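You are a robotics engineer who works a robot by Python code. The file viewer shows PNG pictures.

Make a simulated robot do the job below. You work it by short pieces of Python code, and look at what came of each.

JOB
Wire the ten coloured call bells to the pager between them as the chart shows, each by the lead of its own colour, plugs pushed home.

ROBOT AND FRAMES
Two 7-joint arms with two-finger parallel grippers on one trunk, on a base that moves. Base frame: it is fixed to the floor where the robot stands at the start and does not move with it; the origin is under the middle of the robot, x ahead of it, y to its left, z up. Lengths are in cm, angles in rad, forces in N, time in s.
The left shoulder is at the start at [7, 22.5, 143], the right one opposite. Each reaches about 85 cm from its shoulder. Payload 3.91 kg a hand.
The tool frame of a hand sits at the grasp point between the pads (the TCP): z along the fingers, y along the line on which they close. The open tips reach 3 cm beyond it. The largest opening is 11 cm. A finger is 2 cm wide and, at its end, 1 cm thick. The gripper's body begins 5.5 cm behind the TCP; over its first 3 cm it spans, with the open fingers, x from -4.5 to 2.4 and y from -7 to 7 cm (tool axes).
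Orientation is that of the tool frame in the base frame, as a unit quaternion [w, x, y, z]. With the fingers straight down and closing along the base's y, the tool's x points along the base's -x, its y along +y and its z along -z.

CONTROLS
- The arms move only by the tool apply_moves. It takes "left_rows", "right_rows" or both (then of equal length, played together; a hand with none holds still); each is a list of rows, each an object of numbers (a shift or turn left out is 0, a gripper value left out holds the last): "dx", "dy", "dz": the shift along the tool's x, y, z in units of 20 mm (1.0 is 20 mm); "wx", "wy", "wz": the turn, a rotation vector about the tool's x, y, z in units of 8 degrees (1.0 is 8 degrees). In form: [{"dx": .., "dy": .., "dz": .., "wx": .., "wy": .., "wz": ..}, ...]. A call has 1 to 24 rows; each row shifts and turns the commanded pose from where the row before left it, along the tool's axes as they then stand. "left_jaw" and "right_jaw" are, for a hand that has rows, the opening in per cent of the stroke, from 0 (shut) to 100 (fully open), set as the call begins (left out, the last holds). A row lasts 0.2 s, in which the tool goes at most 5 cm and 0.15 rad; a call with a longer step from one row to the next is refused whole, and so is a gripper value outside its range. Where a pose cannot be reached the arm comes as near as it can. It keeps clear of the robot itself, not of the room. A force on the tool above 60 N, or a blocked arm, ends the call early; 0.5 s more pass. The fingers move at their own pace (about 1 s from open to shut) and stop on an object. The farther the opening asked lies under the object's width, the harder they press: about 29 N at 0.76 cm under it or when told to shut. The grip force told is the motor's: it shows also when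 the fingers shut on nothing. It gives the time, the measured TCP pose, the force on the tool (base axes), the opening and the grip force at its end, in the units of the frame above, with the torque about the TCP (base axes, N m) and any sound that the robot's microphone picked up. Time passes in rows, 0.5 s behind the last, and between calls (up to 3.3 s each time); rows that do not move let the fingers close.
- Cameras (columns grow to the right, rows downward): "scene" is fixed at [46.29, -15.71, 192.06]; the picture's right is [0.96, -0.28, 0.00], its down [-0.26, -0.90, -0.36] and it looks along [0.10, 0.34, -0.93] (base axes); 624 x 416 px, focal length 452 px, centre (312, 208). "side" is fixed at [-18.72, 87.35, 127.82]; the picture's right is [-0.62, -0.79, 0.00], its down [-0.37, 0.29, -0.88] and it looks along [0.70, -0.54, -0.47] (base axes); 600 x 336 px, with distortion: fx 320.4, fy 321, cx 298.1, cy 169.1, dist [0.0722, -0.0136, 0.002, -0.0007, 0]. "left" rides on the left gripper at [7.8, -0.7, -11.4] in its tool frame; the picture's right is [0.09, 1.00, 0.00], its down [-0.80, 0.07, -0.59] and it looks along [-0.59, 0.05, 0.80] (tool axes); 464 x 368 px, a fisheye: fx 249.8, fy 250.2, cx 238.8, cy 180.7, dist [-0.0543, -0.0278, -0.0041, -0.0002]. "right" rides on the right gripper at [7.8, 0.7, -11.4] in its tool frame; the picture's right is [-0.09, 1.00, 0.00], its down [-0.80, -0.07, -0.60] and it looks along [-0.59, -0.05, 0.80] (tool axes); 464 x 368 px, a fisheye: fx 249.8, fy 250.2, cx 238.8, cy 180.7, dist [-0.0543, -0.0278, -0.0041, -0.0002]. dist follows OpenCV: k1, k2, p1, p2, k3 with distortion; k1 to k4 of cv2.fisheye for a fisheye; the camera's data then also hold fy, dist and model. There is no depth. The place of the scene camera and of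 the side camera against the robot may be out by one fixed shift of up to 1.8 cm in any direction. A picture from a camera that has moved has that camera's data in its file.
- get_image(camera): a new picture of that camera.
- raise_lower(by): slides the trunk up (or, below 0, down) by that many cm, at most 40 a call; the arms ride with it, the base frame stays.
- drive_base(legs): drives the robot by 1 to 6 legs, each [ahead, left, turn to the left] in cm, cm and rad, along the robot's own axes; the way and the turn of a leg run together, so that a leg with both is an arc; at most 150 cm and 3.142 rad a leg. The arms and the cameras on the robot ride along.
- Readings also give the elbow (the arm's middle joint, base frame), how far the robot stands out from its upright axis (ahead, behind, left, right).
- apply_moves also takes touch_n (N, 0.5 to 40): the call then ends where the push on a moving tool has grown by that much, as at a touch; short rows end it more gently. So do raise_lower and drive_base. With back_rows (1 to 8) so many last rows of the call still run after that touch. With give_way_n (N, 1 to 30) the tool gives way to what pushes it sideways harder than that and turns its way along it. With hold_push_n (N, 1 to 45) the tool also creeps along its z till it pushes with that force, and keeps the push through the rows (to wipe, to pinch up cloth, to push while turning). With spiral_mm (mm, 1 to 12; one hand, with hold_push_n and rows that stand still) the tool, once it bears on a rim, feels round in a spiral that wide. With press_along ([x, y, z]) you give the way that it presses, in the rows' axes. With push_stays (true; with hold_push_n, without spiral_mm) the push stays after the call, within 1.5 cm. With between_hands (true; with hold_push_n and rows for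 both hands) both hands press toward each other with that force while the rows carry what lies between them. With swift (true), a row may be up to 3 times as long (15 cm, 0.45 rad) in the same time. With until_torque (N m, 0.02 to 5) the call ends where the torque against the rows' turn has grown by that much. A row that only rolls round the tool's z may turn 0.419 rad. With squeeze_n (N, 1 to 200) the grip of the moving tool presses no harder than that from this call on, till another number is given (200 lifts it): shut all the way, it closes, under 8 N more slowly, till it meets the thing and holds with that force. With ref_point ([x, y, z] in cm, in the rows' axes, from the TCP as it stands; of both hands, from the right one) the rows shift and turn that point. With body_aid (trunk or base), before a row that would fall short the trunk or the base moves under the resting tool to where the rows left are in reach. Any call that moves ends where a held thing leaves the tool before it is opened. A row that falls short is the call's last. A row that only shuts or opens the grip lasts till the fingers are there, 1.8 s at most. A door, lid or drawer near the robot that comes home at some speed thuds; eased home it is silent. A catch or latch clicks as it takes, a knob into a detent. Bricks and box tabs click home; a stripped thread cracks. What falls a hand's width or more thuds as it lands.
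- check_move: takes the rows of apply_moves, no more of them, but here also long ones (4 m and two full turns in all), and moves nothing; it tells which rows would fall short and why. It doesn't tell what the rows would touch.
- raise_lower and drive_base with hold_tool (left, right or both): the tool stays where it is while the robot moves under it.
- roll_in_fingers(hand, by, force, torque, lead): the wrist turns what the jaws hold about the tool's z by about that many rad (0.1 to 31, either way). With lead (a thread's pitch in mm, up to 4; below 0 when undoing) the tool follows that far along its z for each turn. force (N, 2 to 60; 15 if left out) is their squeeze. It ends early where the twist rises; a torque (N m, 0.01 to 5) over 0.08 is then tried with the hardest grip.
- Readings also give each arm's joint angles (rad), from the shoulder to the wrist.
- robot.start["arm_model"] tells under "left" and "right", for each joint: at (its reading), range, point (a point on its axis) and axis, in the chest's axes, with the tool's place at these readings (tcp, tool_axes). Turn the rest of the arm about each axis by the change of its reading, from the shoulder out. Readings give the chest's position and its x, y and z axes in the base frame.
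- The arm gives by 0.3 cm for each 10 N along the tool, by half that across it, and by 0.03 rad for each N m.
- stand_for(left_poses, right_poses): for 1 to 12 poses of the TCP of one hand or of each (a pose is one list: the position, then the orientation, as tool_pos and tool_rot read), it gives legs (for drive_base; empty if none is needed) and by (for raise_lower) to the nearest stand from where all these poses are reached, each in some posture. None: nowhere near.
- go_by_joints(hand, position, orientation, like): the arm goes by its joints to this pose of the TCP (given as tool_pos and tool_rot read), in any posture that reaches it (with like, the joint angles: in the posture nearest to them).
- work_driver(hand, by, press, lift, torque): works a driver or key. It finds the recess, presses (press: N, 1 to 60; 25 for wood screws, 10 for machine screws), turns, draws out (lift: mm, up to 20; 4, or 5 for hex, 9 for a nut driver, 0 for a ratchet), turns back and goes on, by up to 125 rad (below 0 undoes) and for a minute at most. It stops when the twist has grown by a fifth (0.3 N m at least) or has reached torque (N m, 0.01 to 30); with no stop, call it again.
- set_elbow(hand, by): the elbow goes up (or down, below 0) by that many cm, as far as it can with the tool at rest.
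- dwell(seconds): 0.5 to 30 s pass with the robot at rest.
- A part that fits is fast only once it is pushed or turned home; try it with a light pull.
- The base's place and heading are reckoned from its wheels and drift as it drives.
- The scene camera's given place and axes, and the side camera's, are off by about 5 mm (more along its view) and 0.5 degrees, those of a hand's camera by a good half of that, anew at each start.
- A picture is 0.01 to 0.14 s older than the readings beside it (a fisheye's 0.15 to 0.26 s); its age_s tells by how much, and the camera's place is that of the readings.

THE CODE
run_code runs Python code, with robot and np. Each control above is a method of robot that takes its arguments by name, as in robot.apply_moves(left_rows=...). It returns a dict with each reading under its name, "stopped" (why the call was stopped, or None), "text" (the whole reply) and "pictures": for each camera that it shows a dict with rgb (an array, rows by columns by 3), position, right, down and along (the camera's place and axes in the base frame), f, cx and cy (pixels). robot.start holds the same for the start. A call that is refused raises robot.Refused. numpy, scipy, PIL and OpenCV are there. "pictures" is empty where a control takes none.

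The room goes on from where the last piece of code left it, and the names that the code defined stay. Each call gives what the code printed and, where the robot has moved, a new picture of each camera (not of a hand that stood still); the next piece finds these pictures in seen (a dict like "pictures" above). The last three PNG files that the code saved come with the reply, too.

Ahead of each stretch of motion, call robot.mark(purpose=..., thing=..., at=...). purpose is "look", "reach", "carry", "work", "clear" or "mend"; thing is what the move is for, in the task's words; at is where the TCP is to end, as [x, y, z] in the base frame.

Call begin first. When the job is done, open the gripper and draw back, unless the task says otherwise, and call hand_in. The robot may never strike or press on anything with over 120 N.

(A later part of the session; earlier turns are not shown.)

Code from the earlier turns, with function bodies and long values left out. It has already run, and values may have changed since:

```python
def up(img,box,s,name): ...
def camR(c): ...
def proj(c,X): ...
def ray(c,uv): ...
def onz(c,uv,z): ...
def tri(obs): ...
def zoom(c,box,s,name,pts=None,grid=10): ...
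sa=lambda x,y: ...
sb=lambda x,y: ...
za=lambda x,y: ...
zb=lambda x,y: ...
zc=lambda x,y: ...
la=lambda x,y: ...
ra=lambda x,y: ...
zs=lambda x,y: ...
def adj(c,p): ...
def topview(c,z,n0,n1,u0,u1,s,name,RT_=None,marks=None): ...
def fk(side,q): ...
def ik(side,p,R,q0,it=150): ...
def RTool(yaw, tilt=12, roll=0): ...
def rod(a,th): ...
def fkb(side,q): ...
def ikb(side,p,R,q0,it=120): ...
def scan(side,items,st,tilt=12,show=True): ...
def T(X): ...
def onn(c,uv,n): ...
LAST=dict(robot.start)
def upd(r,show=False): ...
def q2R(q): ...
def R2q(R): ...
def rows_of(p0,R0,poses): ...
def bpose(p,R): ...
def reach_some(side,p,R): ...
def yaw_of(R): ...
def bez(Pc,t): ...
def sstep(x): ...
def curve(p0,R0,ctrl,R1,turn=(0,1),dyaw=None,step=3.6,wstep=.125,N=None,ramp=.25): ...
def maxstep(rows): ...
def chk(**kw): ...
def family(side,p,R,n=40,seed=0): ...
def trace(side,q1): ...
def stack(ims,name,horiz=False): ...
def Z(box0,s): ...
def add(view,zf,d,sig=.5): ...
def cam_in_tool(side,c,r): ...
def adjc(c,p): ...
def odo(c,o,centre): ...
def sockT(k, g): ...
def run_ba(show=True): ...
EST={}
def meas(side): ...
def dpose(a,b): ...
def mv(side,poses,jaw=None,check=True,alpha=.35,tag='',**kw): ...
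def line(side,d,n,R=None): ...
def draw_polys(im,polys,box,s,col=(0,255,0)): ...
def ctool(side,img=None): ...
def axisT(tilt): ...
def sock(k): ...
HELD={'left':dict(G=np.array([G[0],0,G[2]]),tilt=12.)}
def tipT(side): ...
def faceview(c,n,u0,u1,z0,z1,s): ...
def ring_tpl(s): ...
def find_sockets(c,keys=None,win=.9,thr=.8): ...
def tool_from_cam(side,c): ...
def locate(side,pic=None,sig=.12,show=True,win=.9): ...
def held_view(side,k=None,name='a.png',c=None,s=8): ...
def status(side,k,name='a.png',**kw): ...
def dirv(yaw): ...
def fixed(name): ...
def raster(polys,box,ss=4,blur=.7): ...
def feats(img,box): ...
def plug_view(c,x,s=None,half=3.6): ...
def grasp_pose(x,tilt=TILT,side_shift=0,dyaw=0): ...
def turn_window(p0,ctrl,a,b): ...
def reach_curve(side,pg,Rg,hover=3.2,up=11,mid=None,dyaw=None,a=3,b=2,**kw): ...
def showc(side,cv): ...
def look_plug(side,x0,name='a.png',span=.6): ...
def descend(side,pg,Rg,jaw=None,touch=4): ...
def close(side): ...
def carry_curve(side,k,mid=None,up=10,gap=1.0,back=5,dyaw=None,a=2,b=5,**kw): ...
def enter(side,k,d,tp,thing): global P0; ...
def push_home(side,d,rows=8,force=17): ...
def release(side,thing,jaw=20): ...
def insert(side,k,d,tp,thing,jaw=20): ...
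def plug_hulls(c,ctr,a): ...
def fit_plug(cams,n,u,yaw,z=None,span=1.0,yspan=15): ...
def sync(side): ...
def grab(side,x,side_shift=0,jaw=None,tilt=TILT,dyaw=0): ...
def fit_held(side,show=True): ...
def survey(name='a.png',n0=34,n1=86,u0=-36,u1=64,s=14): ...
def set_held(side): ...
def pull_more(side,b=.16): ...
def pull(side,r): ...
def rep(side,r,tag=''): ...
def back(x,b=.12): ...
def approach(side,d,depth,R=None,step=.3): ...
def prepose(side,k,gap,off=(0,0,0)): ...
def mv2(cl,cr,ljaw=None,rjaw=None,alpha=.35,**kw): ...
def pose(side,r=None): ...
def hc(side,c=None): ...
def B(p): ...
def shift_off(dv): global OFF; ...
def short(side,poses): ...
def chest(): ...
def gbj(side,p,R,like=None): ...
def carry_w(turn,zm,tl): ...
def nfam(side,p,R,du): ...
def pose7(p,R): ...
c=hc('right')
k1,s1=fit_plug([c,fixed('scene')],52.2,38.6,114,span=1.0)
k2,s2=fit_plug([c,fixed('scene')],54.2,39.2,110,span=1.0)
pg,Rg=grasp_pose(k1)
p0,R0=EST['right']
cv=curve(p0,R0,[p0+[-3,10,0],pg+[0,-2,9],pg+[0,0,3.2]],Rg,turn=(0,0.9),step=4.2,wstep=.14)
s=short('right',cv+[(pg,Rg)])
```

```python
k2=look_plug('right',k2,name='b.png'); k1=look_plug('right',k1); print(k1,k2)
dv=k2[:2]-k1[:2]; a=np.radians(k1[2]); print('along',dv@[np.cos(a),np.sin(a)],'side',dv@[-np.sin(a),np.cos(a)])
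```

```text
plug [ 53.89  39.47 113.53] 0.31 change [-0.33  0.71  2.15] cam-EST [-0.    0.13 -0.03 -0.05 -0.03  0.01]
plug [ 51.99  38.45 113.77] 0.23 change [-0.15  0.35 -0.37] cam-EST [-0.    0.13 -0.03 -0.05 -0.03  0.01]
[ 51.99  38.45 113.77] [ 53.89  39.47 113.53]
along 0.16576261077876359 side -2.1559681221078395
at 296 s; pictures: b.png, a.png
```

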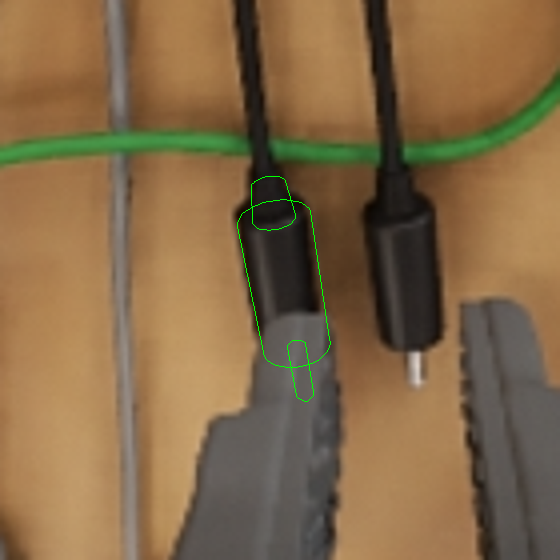

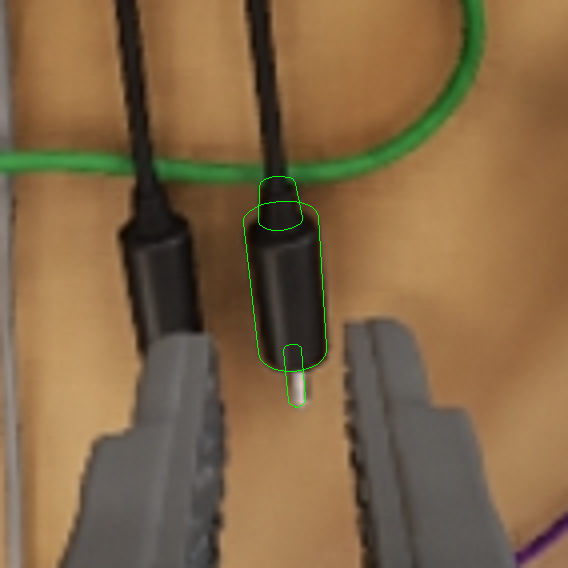

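```python
dd=grasp_pose(k1,12,0.3)[0]-grasp_pose(k1)[0]; sg=np.sign(dd[:2]@[-np.sin(a),np.cos(a)]); print(dd,sg)
grab('right',back(k1,.0),side_shift=sg*0.33)
```

```text
[-0.27 -0.12  0.  ] 1.0
down t 297.4 at [51.83 37.74 77.16] F [ 0.4 -0.  -0.5] w 1.89 g 0.0 
    off goal [-0.11 -0.01  0.01 -0.01 -0.18 -0.12]
close t 298.1 at [51.85 37.75 77.19] F [ 0.7 -0.5 -0.7] w 1.16 g 29.1 
    off goal [-0.05  0.    0.04 -0.01  0.04 -0.07]
at 298 s; pictures: scene, right, side
```

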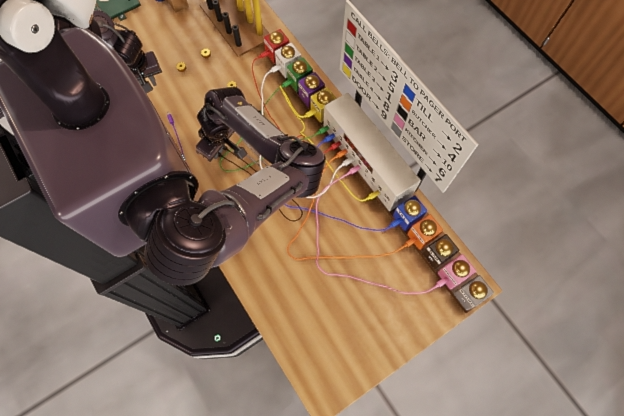

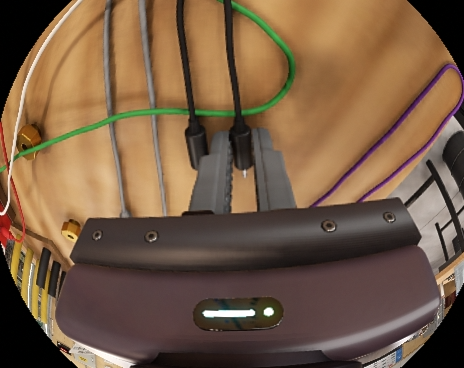

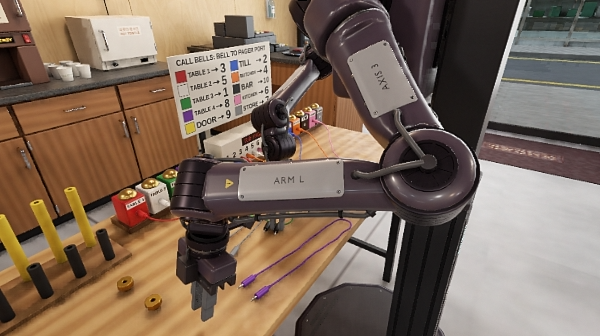

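```python
set_held('right'); print(HELD['right']); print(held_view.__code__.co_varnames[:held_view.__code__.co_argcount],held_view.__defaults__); held_view('right')
```

```text
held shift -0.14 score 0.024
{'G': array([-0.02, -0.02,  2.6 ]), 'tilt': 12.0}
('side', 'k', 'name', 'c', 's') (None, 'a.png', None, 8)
at 298 s; pictures: a.png
```

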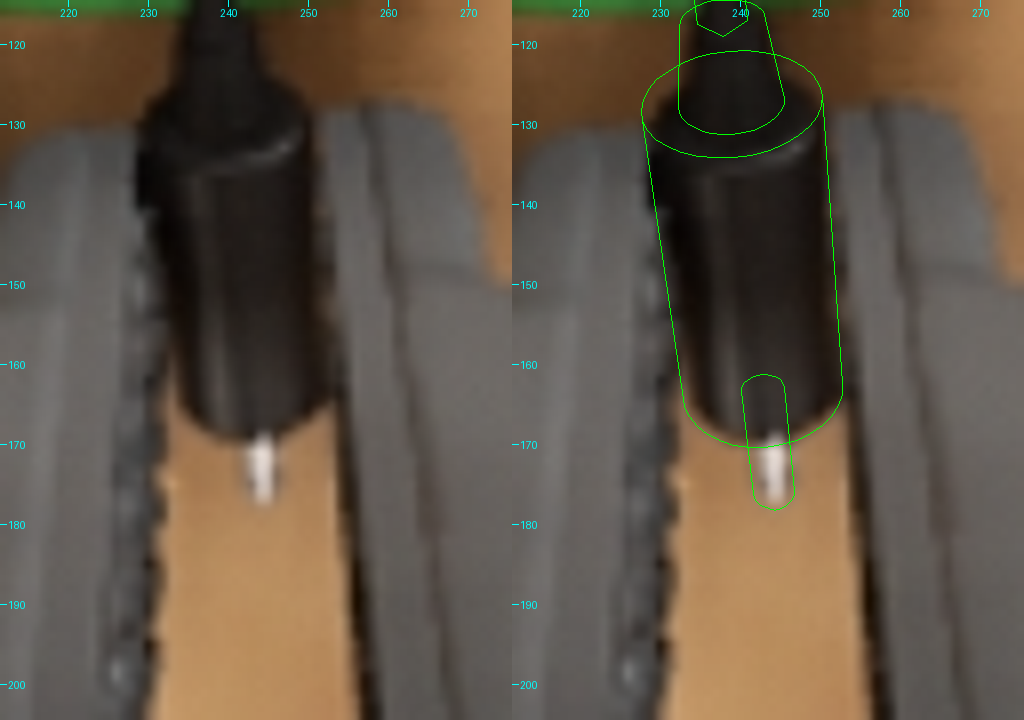

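```python
p0,R0=EST['right']
for zz in (92,89):
    tgt=np.array((46,-24,85.))
    cv=curve(p0,R0,[p0+[0,0,8],np.array((49,28,zz+3.)),np.array((46,-2,zz+2.)),tgt],RTool(-25,12),turn=(0.04,0.95),step=4.2,wstep=.135)
    showc('right',cv); s=short('right',cv); print(s)
    if s=='ok': break
cv2=cv[::2]+[(np.array((44,-46,85.)),RTool(-30,12))]
print(short('right',cv2))
```

```text
24 [3.86 0.13] [[51.9, 37.7, 78.1, 114.0], [50.9, 33.3, 85.3, 103.0], [49.5, 24.1, 89.7, 81.0], [48.4, 15.4, 91.2, 58.0], [47.5, 7.0, 91.4, 36.0], [46.9, -1.6, 90.8, 14.0], [46.3, -11.2, 89.0, -8.0], [46.0, -21.3, 86.0, -25.0]]
 row 10, 11, 12, 15, 16 (row 10: the arm would meet the robot's body; short by 1.0 cm and 0.035 rad; another posture of the arm reaches the last pose;
24 [3.78 0.13] [[51.9, 37.7, 78.1, 114.0], [50.9, 32.9, 84.8, 103.0], [49.4, 23.5, 88.1, 81.0], [48.3, 15.0, 89.2, 58.0], [47.5, 6.8, 89.4, 36.0], [46.9, -1.6, 88.9, 14.0], [46.3, -11.1, 87.7, -8.0], [46.0, -21.3, 85.7, -25.0]]
 row 11, 12, 13 (row 11: the arm would meet the robot's body; short by 2.8 cm and 0.122 rad; another posture of the arm reaches the last pose; with bo
 row 6, 7, 8, 9, 10, 11, 12, 13 (row 6: the arm would meet the robot's body; short by 2.7 cm and 0.122 rad; another posture of the arm reaches the las
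at 298 s; pictures: scene, side
```

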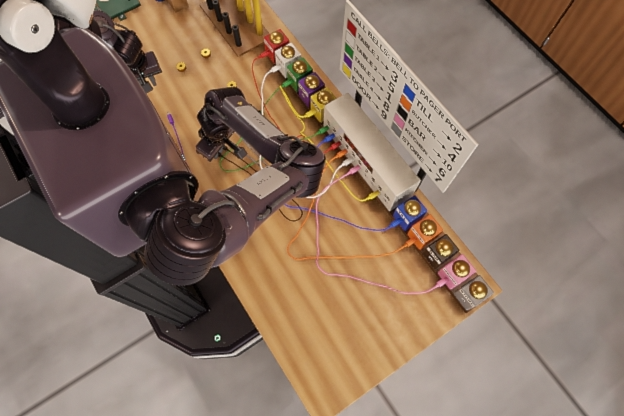

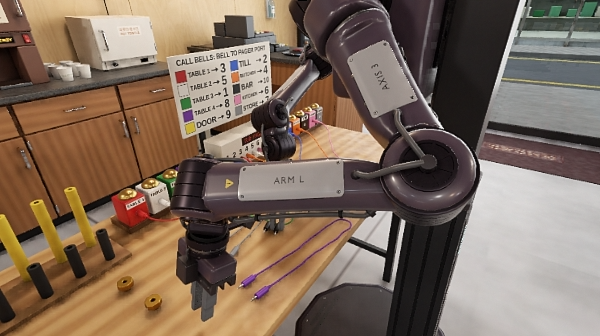

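```python
best=None
for nn,zz,turn in [(57,90,(0.04,0.95)),(60,90,(0.04,0.95)),(63,90,(0.04,0.95)),(60,88,(0.04,0.8)),(60,88,(0.15,1.))]:
    tgt=np.array((48,-24,85.))
    cv=curve(p0,R0,[p0+[0,0,8],np.array((nn,26,zz+3.)),np.array((nn,-2,zz+2.)),tgt],RTool(-25,12),turn=turn,step=4.4,wstep=.14)
    s=short('right',cv); print(nn,zz,turn,len(cv),s)
    if s=='ok' and best is None: best=cv
if best: showc('right',best); print(short('right',best[1::2]+[best[-1],(np.array((45,-46,85.)),RTool(-30,12))]))
```

```text
57 90 (0.04, 0.95) 24 ok
60 90 (0.04, 0.95) 24 ok
63 90 (0.04, 0.95) 24 ok
60 88 (0.04, 0.8) 24 ok
60 88 (0.15, 1.0) 24 ok
24 [3.97 0.13] [[51.9, 37.7, 78.1, 114.0], [53.1, 33.5, 84.4, 104.0], [54.6, 23.8, 88.5, 82.0], [54.9, 14.8, 89.8, 59.0], [54.6, 6.3, 90.1, 36.0], [53.7, -2.5, 89.5, 13.0], [51.8, -12.3, 88.0, -9.0], [48.9, -21.6, 85.7, -25.0]]
ok
at 298 s; pictures: scene, side
```

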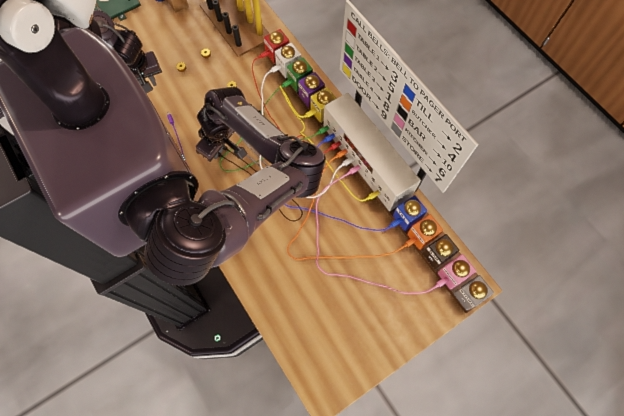

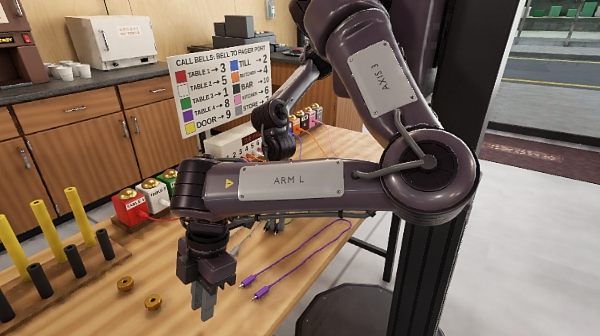

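```python
robot.mark(purpose='carry',thing='black plug, drawing its lead free on the way to the black bell',at=B(best[-1][0]))
mv('right',best)
```

```text
t 304.2 at [ 48.17 -24.01  84.93] F [0.6 0.6 1. ] w 1.17 g 28.9 q [0.949, 1.99, -1.946, 2.236, -0.426, -0.396, 1.972]
    off goal [ 0.17 -0.01 -0.07  0.18 -0.02  0.13]
at 304 s; pictures: scene, right, side
```

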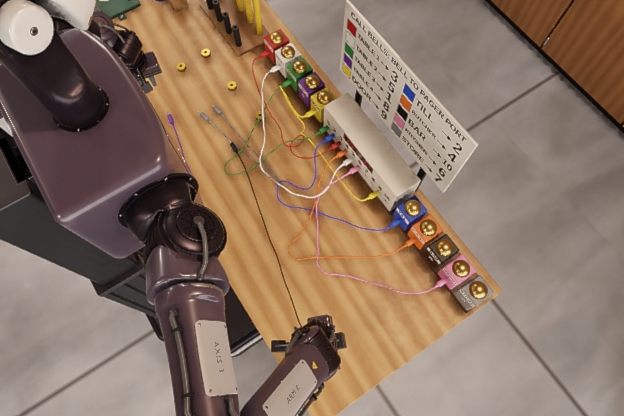

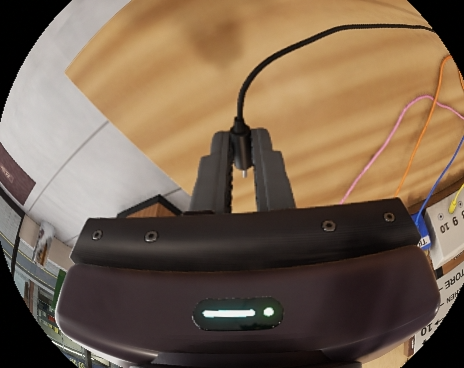

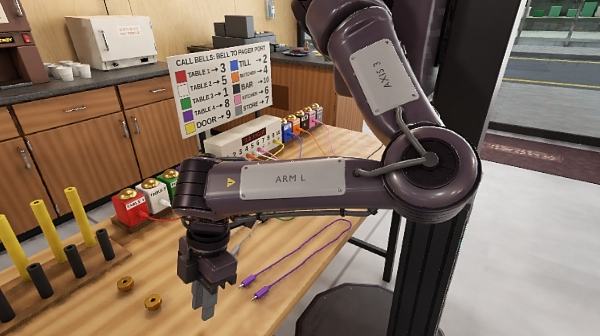

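```python
topview(fixed('scene'),74.2,36,86,-40,60,14,'a.png')
```

```text
Traceback (most recent call last):
  File "code172", line 1, in <module>
    topview(fixed('scene'),74.2,36,86,-40,60,14,'a.png')
    ~~~~~~~^^^^^^^^^^^^^^^^^^^^^^^^^^^^^^^^^^^^^^^^^^^^^
  File "code4", line 49, in topview
    im=Image.fromarray(cv2.remap(c['rgb'],uv[...,0],uv[...,1],cv2.INTER_CUBIC)); d=ImageDraw.Draw(im)
                       ^^^^^^^^^
AttributeError: 'list' object has no attribute 'remap'
at 304 s; pictures: none, as the robot has not moved
```

```python
import cv2
topview(fixed('scene'),74.2,36,86,-40,60,14,'a.png')
topview(fixed('scene'),74.2,45,75,0,56,24,'b.png')
```

```text
at 304 s; pictures: a.png, b.png
```

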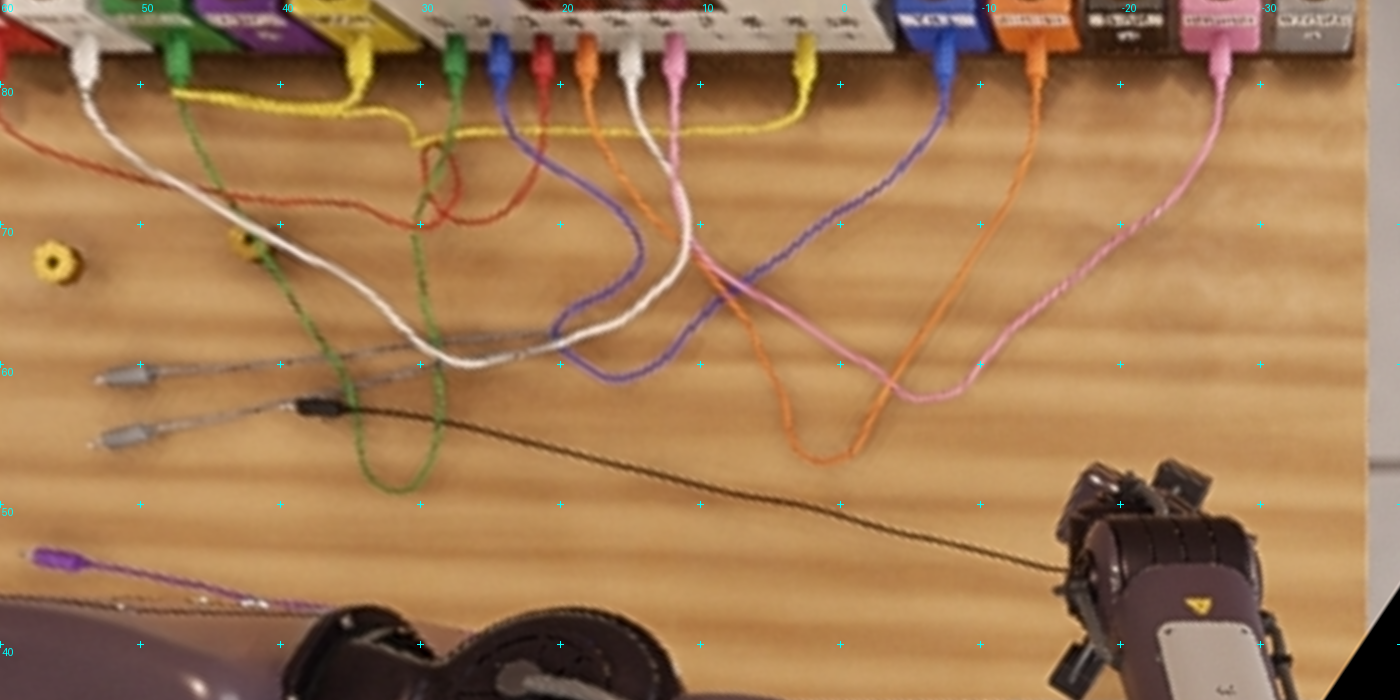

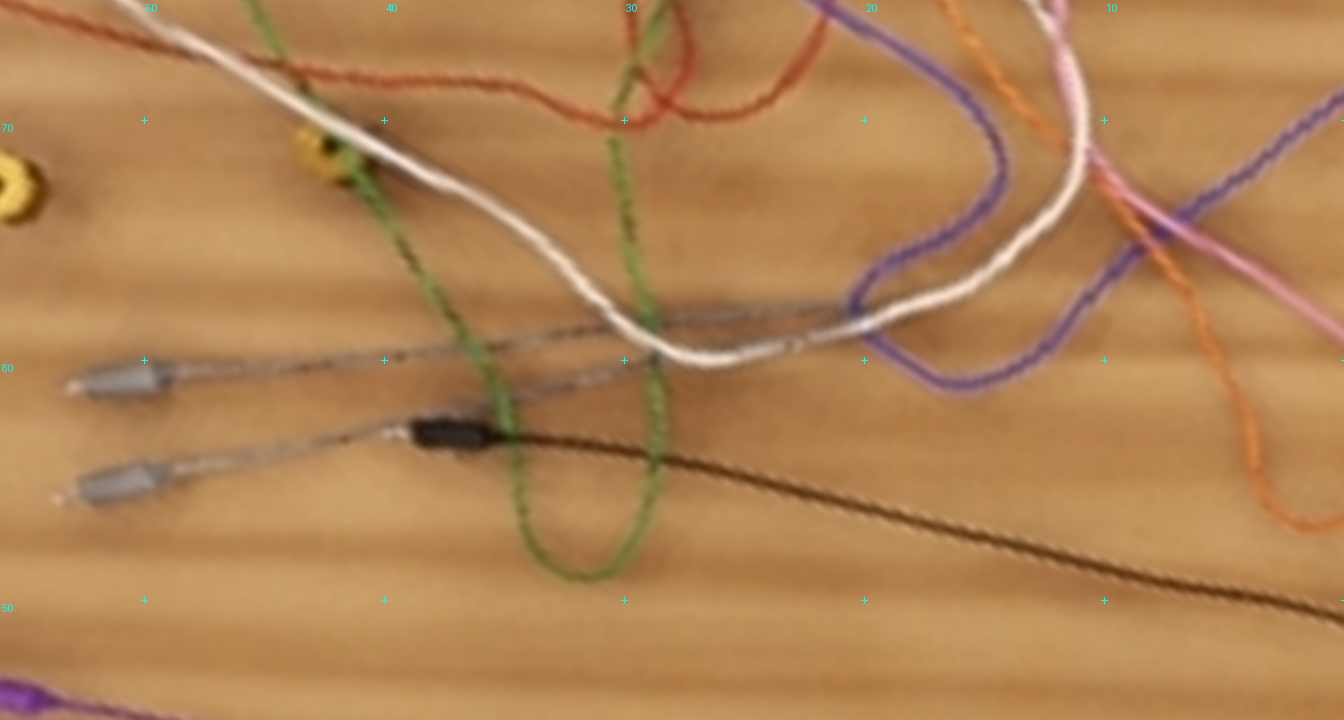

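```python
p0,R0=EST['right']
tgt=np.array((46,-38,89.))
cv=curve(p0,R0,[tgt],RTool(-40,12),step=2.4,ramp=0.05)
showc('right',cv)
robot.mark(purpose='work',thing='black lead, drawn out from under the green one',at=B(tgt))
mv('right',cv,touch_n=3.0)
```

```text
7 [2.19 0.05] [[47.8, -25.8, 85.5, -26.0], [46.9, -32.0, 87.3, -34.0], [46.0, -38.0, 89.0, -40.0]]
 t 310.4 at [ 46.17 -37.84  88.89] F [0.5 0.5 0.1] w 1.17 g 28.7 q [0.942, 2.143, -1.796, 1.972, -0.567, -0.063, 2.068]
    off goal [ 0.17  0.16 -0.11  0.19  0.1   0.12]
at 310 s; pictures: scene, right, side
```

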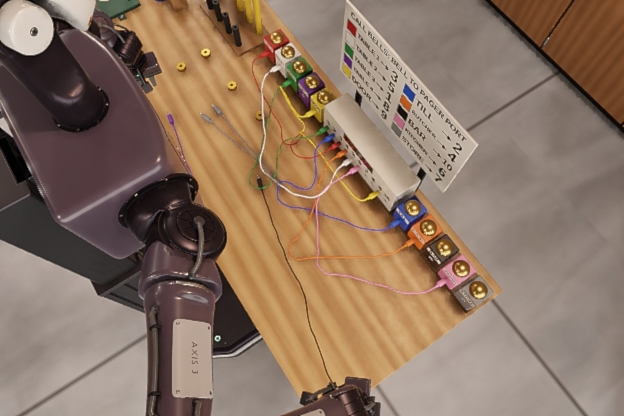

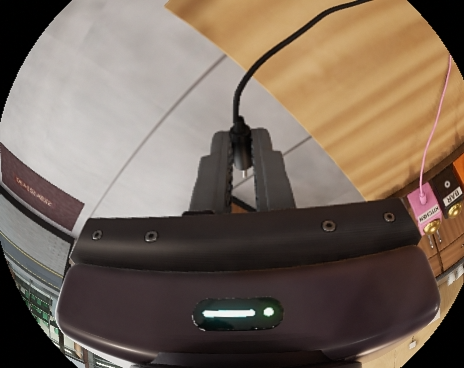

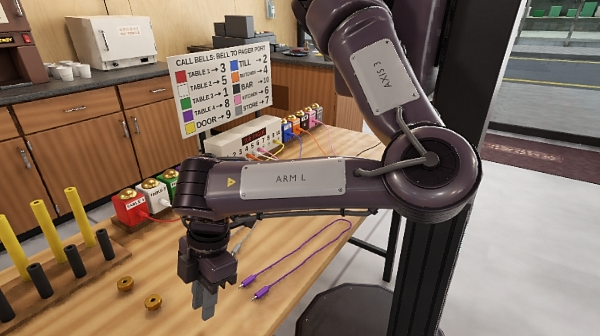

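```python
topview(fixed('scene'),74.2,45,82,0,56,24,'b.png')
```

```text
at 310 s; pictures: b.png
```

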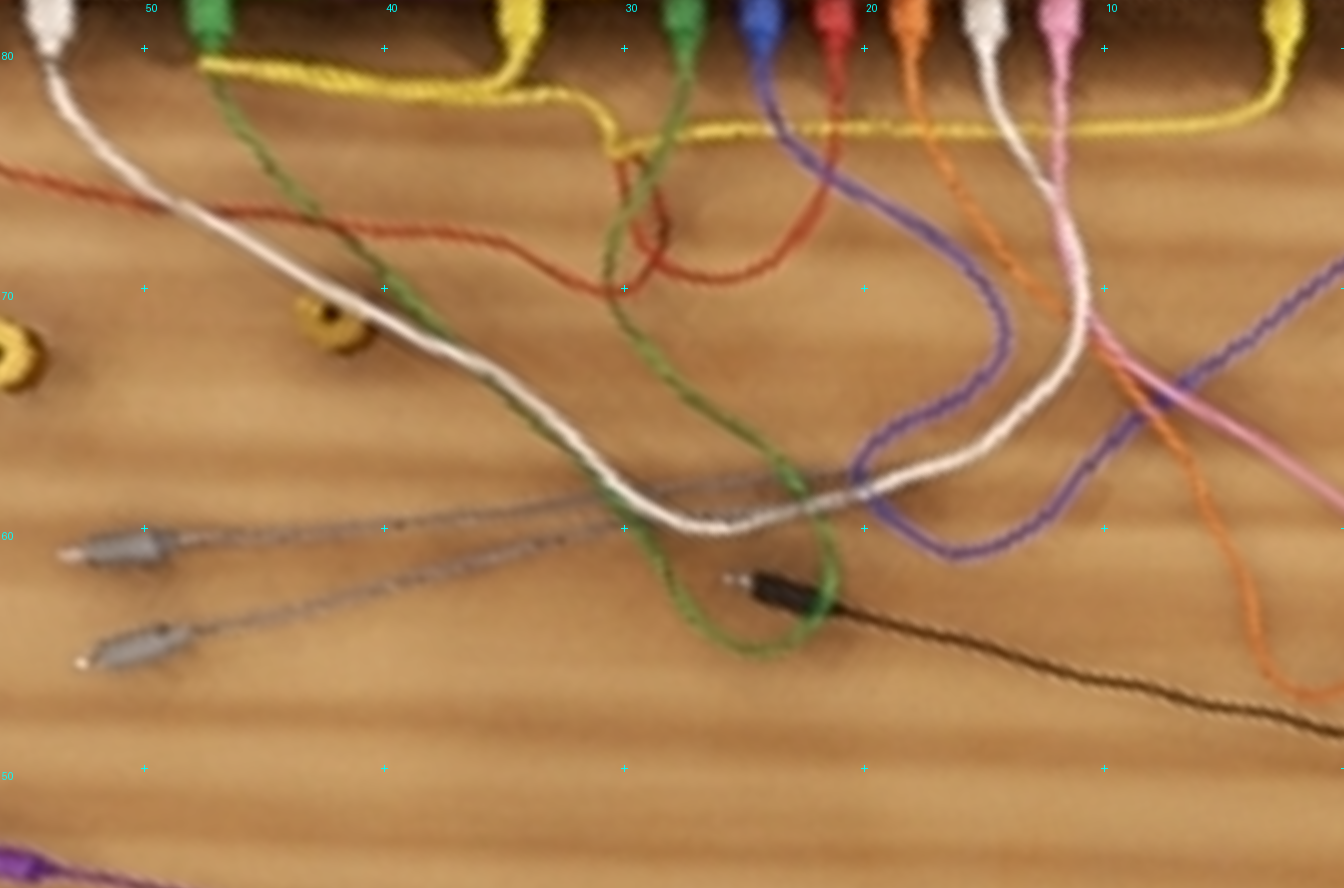

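```python
p0,R0=EST['right']
tgt=np.array((43,-48,88.))
cv=curve(p0,R0,[tgt],RTool(-50,12),step=2.4,ramp=0.05)
showc('right',cv)
robot.mark(purpose='work',thing='black lead, drawn out from under the green one',at=B(tgt))
mv('right',cv,touch_n=3.0)
```

```text
5 [2.2  0.04] [[45.5, -39.8, 88.8, -41.0], [43.6, -46.1, 88.2, -48.0]]
 t 315.1 at [ 42.9  -48.1   87.84] F [ 0.9 -0.4  1.6] w 1.17 g 29.3 q [0.977, 2.066, -1.866, 1.621, -0.548, 0.129, 2.094]
    off goal [-0.1  -0.1  -0.16  0.    0.19 -0.11]
at 315 s; pictures: scene, right, side
```

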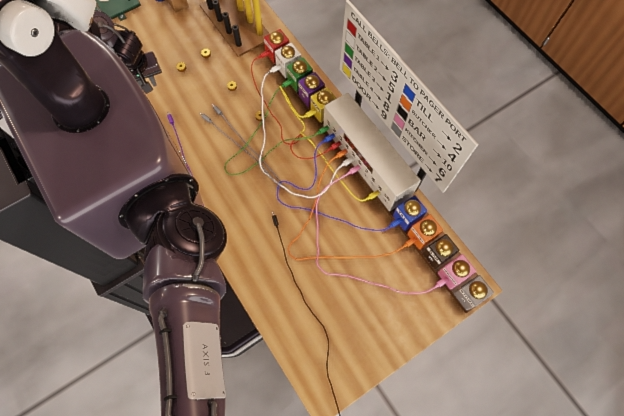

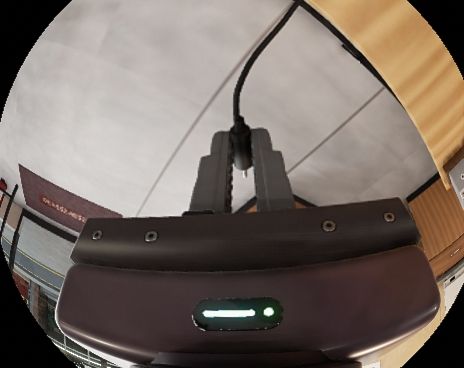

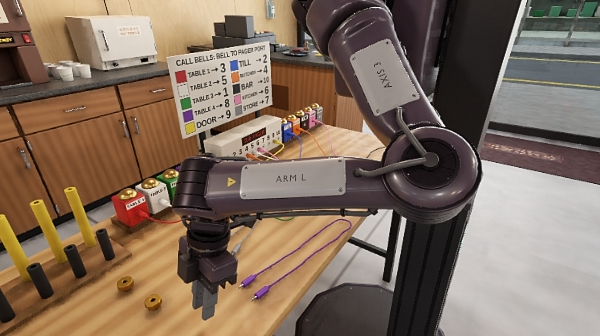

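```python
topview(fixed('scene'),74.2,45,82,0,56,24,'b.png')
```

```text
at 315 s; pictures: b.png
```

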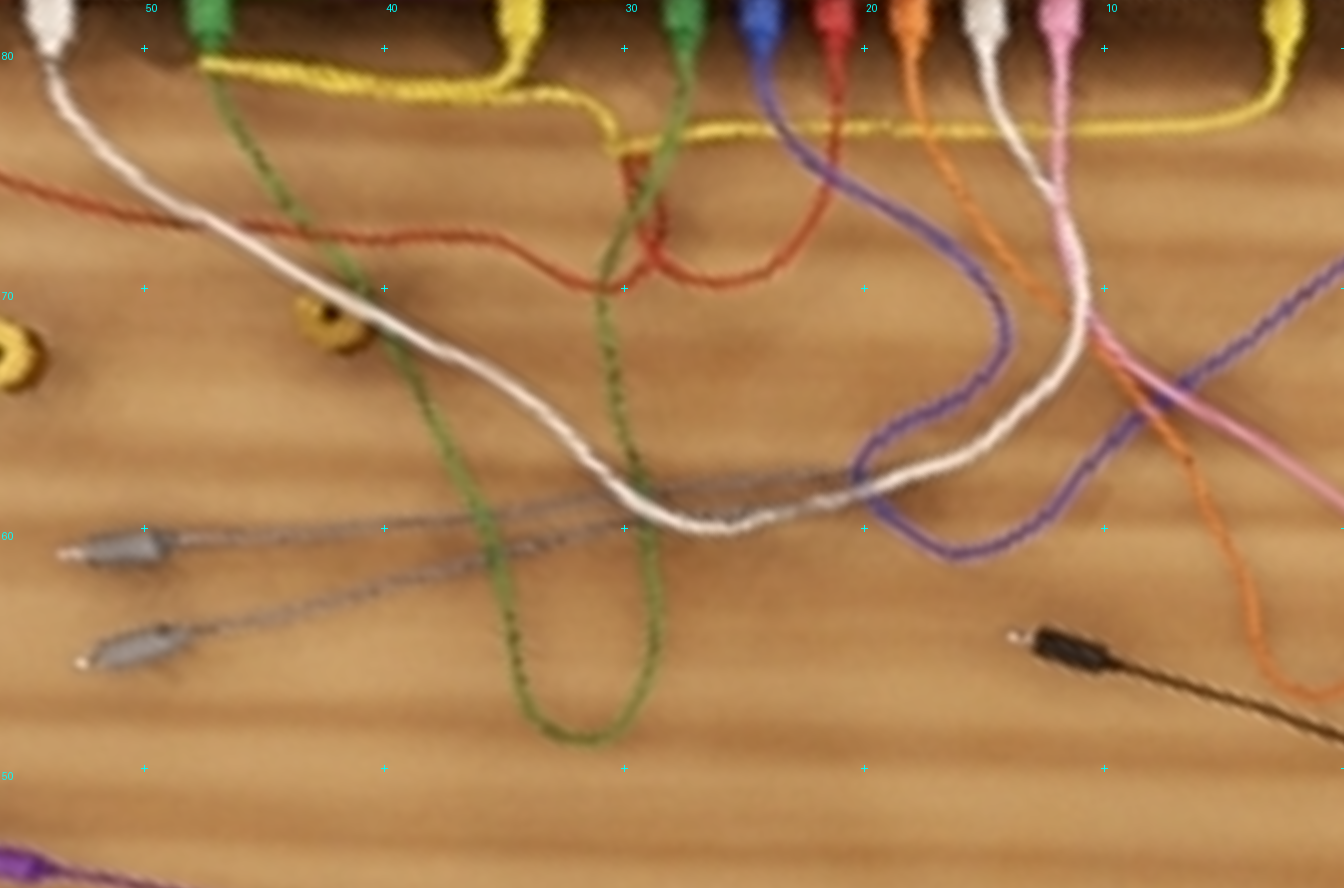

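```python
pp,Rp=prepose('right','sK',1.0)
p0,R0=EST['right']
cv=curve(p0,R0,[np.array((52,-34,89.)),pp+[-12,-1,6],pp+[-4,0,0.8],pp],Rp,turn=(0,.7),step=4.2)
showc('right',cv); s=short('right',cv+[(pp+[3,0,0],Rp)]); print(s)
if s=='ok':
    robot.mark(purpose='carry',thing='black plug to the black bell',at=B(pp))
    mv('right',cv)
```

```text
15 [3.88 0.12] [[43.5, -47.2, 88.0, -49.0], [48.8, -40.0, 88.2, -36.0], [56.2, -32.0, 87.6, -16.0], [65.2, -25.0, 85.7, 0.0], [74.6, -21.0, 82.3, 0.0]]
ok
 t 319.2 at [ 77.57 -20.96  81.31] F [ 0.  -0.3  0.7] w 1.17 g 29.2 q [1.042, 1.155, -1.527, 1.456, -0.895, -0.206, 1.792]
    off goal [ 0.15 -0.16 -0.09 -0.    0.04 -0.05]
at 319 s; pictures: scene, right, side
```

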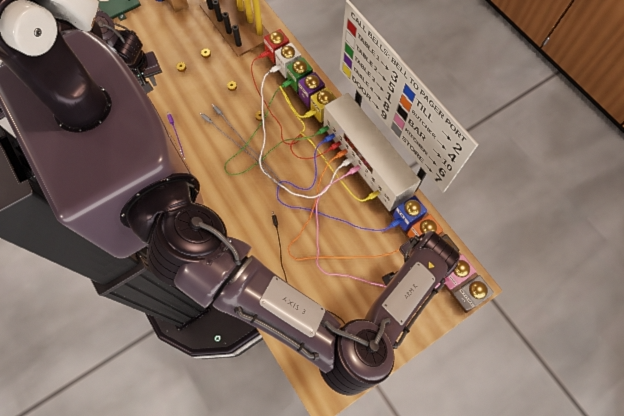

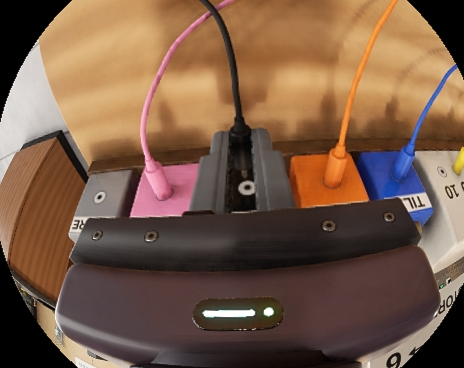

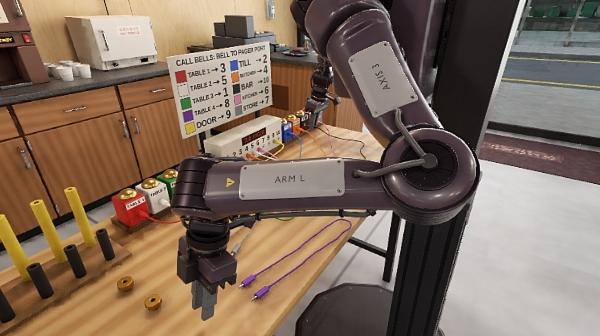

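```python
d,tp=status('right','sK',sig=.2)
```

```text
sockets ['sK', 'sE', 'p10'] max px 0.1 fit-reading [-0.16 -0.13 -0.08 -0.05  0.01 -0.03] fit-EST [ 0.03 -0.05 -0.14 -0.1  -0.04 -0.08]
socket-tip [0.91 0.12 0.09] pin dir [ 1. -0.  0.]
at 319 s; pictures: a.png
```

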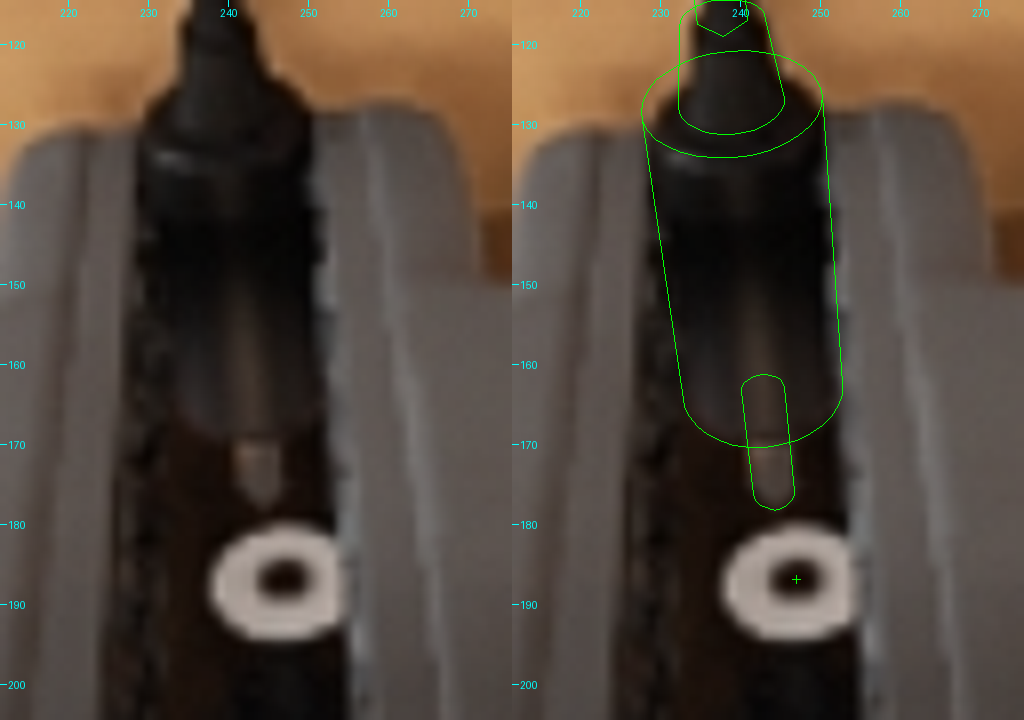

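```python
ok=insert('right','sK',d+[0,0.03,0.06],tp,'black plug in the black bell'); print(ok)
```

```text
enter t 321.0 at [ 79.17 -20.83  81.63] F [-2.3 -0.1  0.5] w 1.17 g 28.5 
    off goal [-0.12 -0.12  0.11 -0.11  0.04 -0.04]
    depth 0.78
push t 322.8 at [ 79.82 -20.9   81.66] F [-17.7   0.8   5.2] w 1.17 g 29.2 
    >> heard: snap
    off goal [ 0.57 -0.14  0.1  -0.06  0.83 -0.03]
    depth 1.43
pull t 323.7 at [ 79.78 -20.9   81.63] F [-2.  -1.4  1.4] w 1.17 g 28.7 
    off goal [ 0.91 -0.01 -0.03  0.24 -0.61  0.14]
    pull 0.95 [-2.39 -0.71  1.93] moved -0.04
pull+ t 324.4 at [ 79.77 -20.9   81.61] F [ 3.2 -1.5  0.9] w 1.17 g 29.1 
    off goal [ 0.15  0.   -0.02  0.06 -0.25  0.14]
    pull+ [ 1.92 -1.43  1.8 ] -0.01
open t 325.6 at [ 79.59 -20.77  81.44] F [-0.7 -0.4  0.3] w 2.17 g 0.0 
    off goal [-0.18  0.13 -0.17  0.    0.    0.  ]
True
at 326 s; pictures: scene, right, side
```

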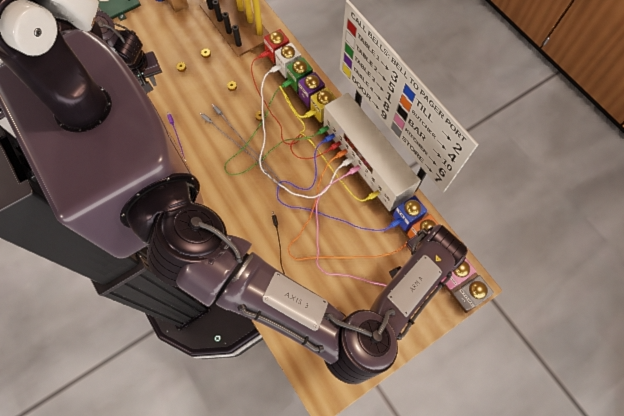

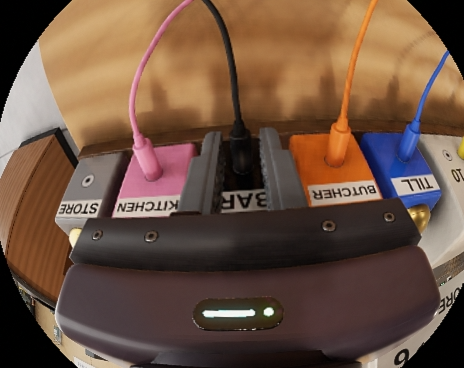

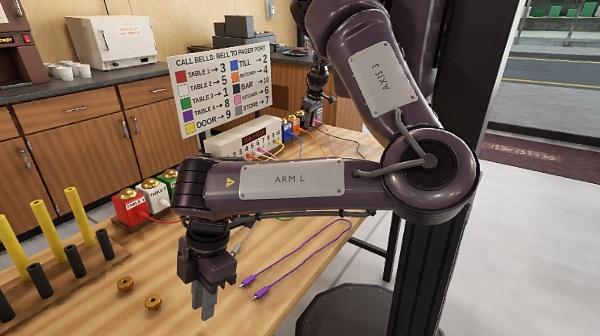

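```python
sc=fixed('scene')
k2,s2=fit_plug([sc],54.9,11.4,75,span=1.0); print(k2,s2)
topview(sc,74.2,36,86,-40,60,14,'a.png')
pg,Rg=grasp_pose(k2)
cv=reach_curve('right',pg,Rg,mid=[np.array((66,-5,89.))],up=8,step=4.2,wstep=.14)
showc('right',cv); print(short('right',cv+[(pg,Rg)]))
```

```text
[54.85 11.39 70.68] 0.08
15 [3.89 0.13] [[79.4, -20.8, 82.4, 0.0], [74.7, -16.1, 87.4, 9.0], [67.7, -7.0, 88.1, 31.0], [61.1, 1.9, 87.0, 53.0], [55.3, 9.9, 83.1, 70.0]]
ok
at 326 s; pictures: scene, side, a.png
```

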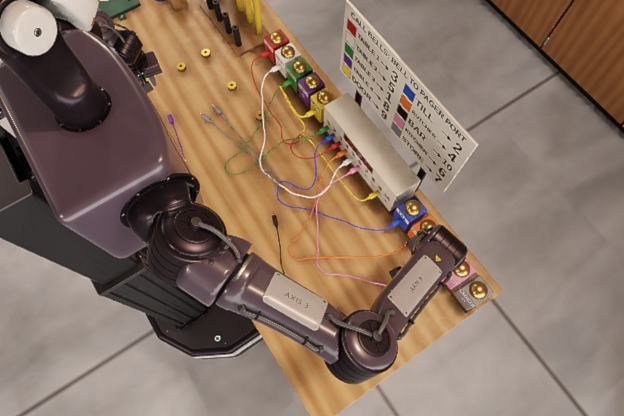

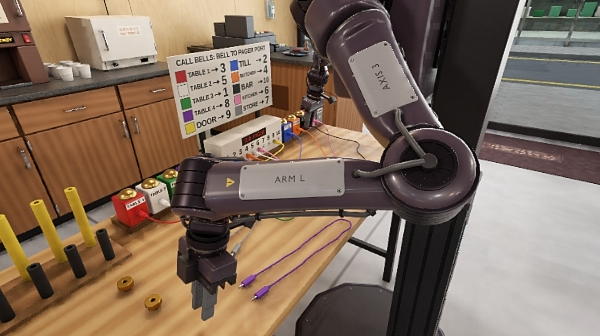

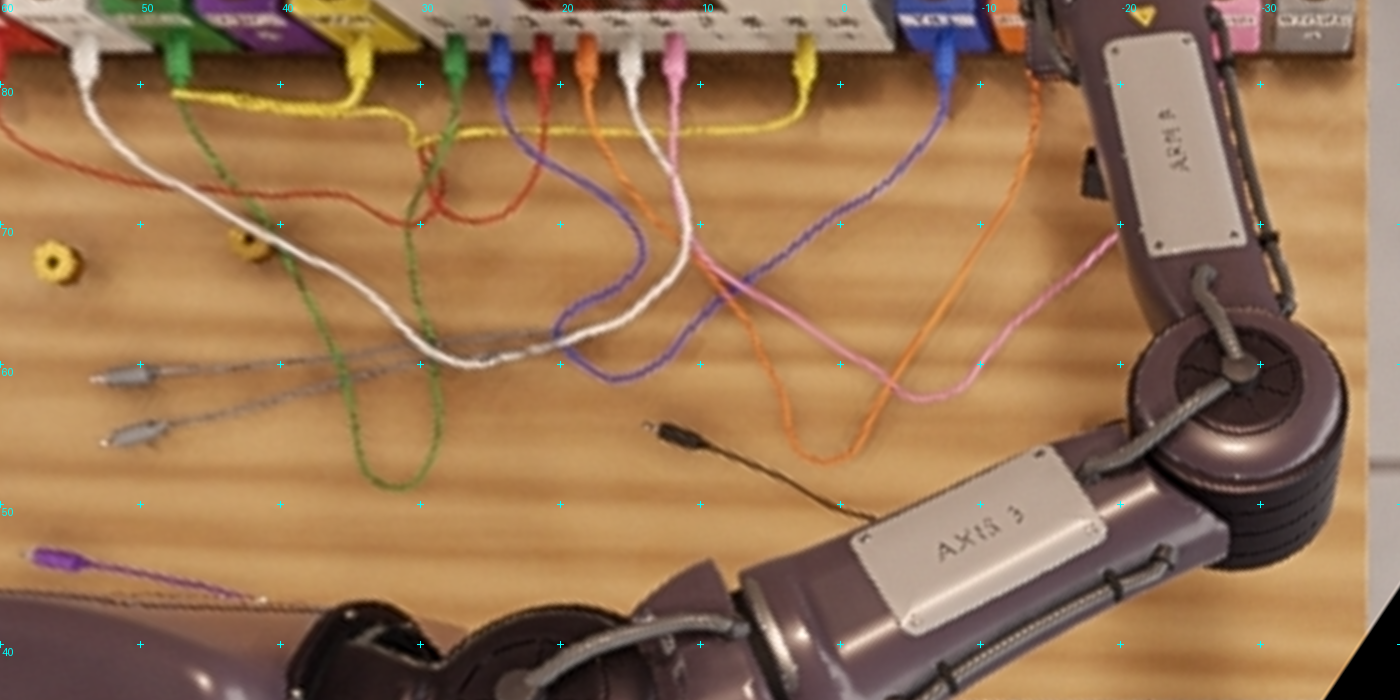

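```python
robot.mark(purpose='reach',thing='second plug of the black lead',at=B(pg))
mv('right',cv)
```

```text
t 329.1 at [54.82 10.92 80.42] F [-0.1  0.3 -0.2] w 2.17 g 0.1 q [0.906, 0.831, -1.733, 2.126, -0.935, -0.693, 1.36]
    off goal [ 0.18  0.12  0.07 -0.44  0.17 -0.14]
at 329 s; pictures: scene, right, side
```

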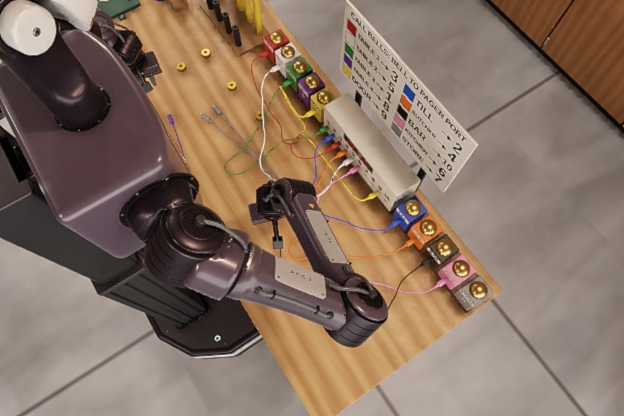

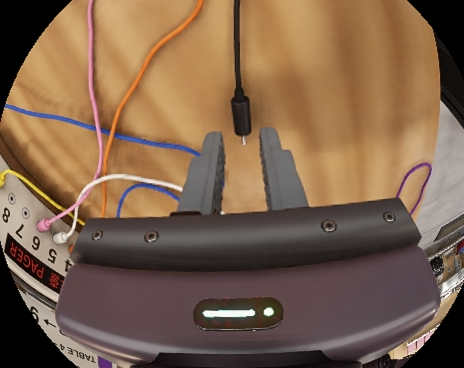

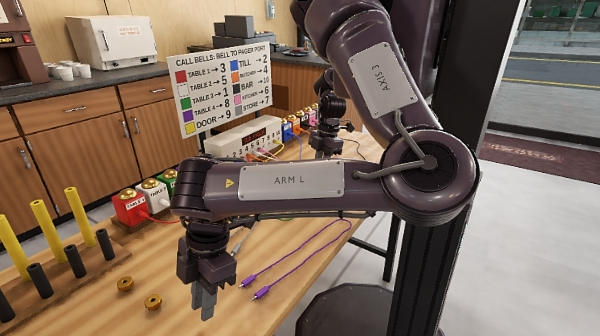

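```python
k2=look_plug('right',k2)
```

```text
plug [54.96 11.35 70.3 ] 0.09 change [ 0.11 -0.03 -0.38] cam-EST [ 0.22  0.13 -0.01 -0.23  0.07  0.08]
at 329 s; pictures: a.png
```

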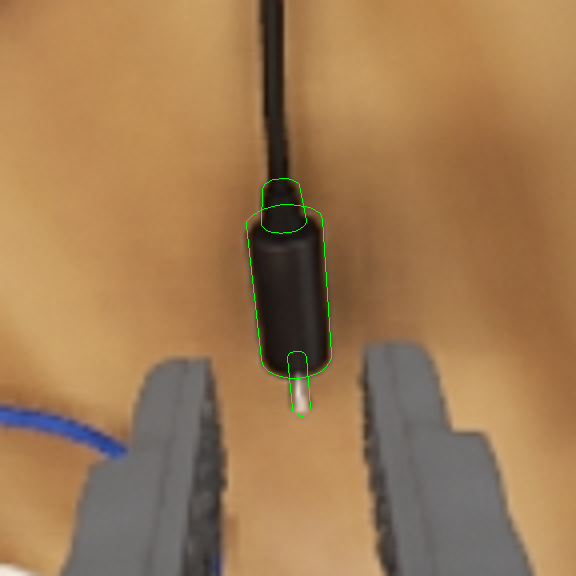

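```python
grab('right',back(k2,.05))
```

```text
down t 330.9 at [54.73 10.85 77.14] F [ 1.  -0.3  0.6] w 2.17 g 0.1 
    off goal [-0.    0.13 -0.01 -0.02 -0.1  -0.17]
close t 331.8 at [54.71 10.68 77.08] F [-0.2 -0.4  1.3] w 1.17 g 29.0 
    off goal [-0.03 -0.09 -0.07 -0.01 -0.07 -0.11]
at 332 s; pictures: scene, right, side
```

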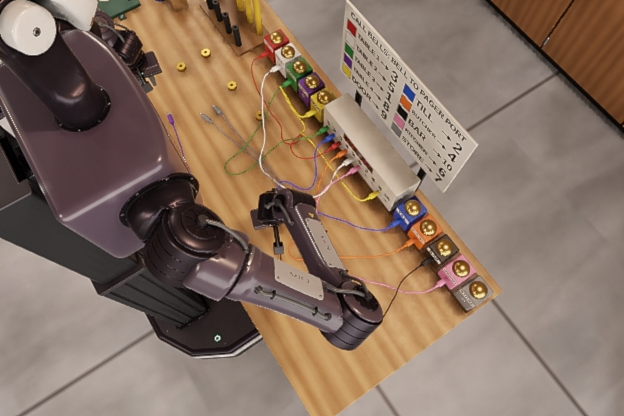

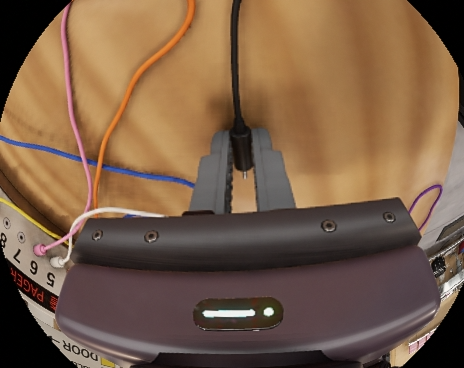

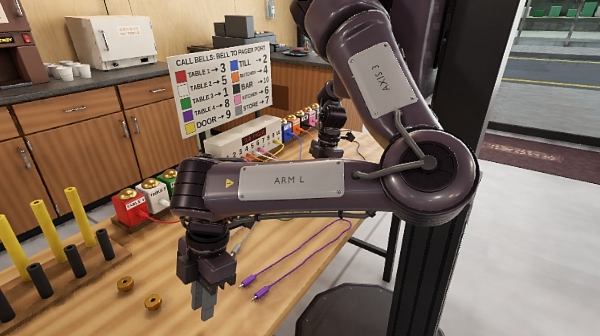

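```python
set_held('right'); print(HELD['right'])
assert 1.05<LAST['right_width']<1.3
pp,Rp=prepose('right','p10',1.0)
p0,R0=EST['right']
cv=curve(p0,R0,[p0+[0,0,7],np.array((64,1,87.)),pp+[-5,-0.5,4],pp+[-2.5,0,.3],pp],Rp,turn=(0.06,.7),step=3.8)
showc('right',cv); s=short('right',cv+[(pp+[3,0,0],Rp)]); print(s)
if s=='ok':
    robot.mark(purpose='carry',thing='black plug to port 10',at=B(pp))
    mv('right',cv)
```

```text
held shift -0.02 score 0.026
{'G': array([-0.14, -0.02,  2.62]), 'tilt': 12.0}
17 [3.28 0.12] [[54.8, 10.7, 78.0, 70.0], [57.0, 8.6, 81.9, 58.0], [60.4, 5.7, 83.9, 38.0], [64.2, 3.0, 84.7, 18.0], [69.9, -0.1, 84.3, 0.0], [76.5, -1.7, 81.6, 0.0]]
ok
 t 335.6 at [77.18 -1.76 81.3 ] F [0.5 0.7 0. ] w 1.17 g 29.0 q [1.005, 0.834, -1.464, 1.606, -1.068, -0.508, 2.185]
    off goal [-0.13 -0.07 -0.1  -0.1   0.05 -0.17]
at 336 s; pictures: scene, right, side
```

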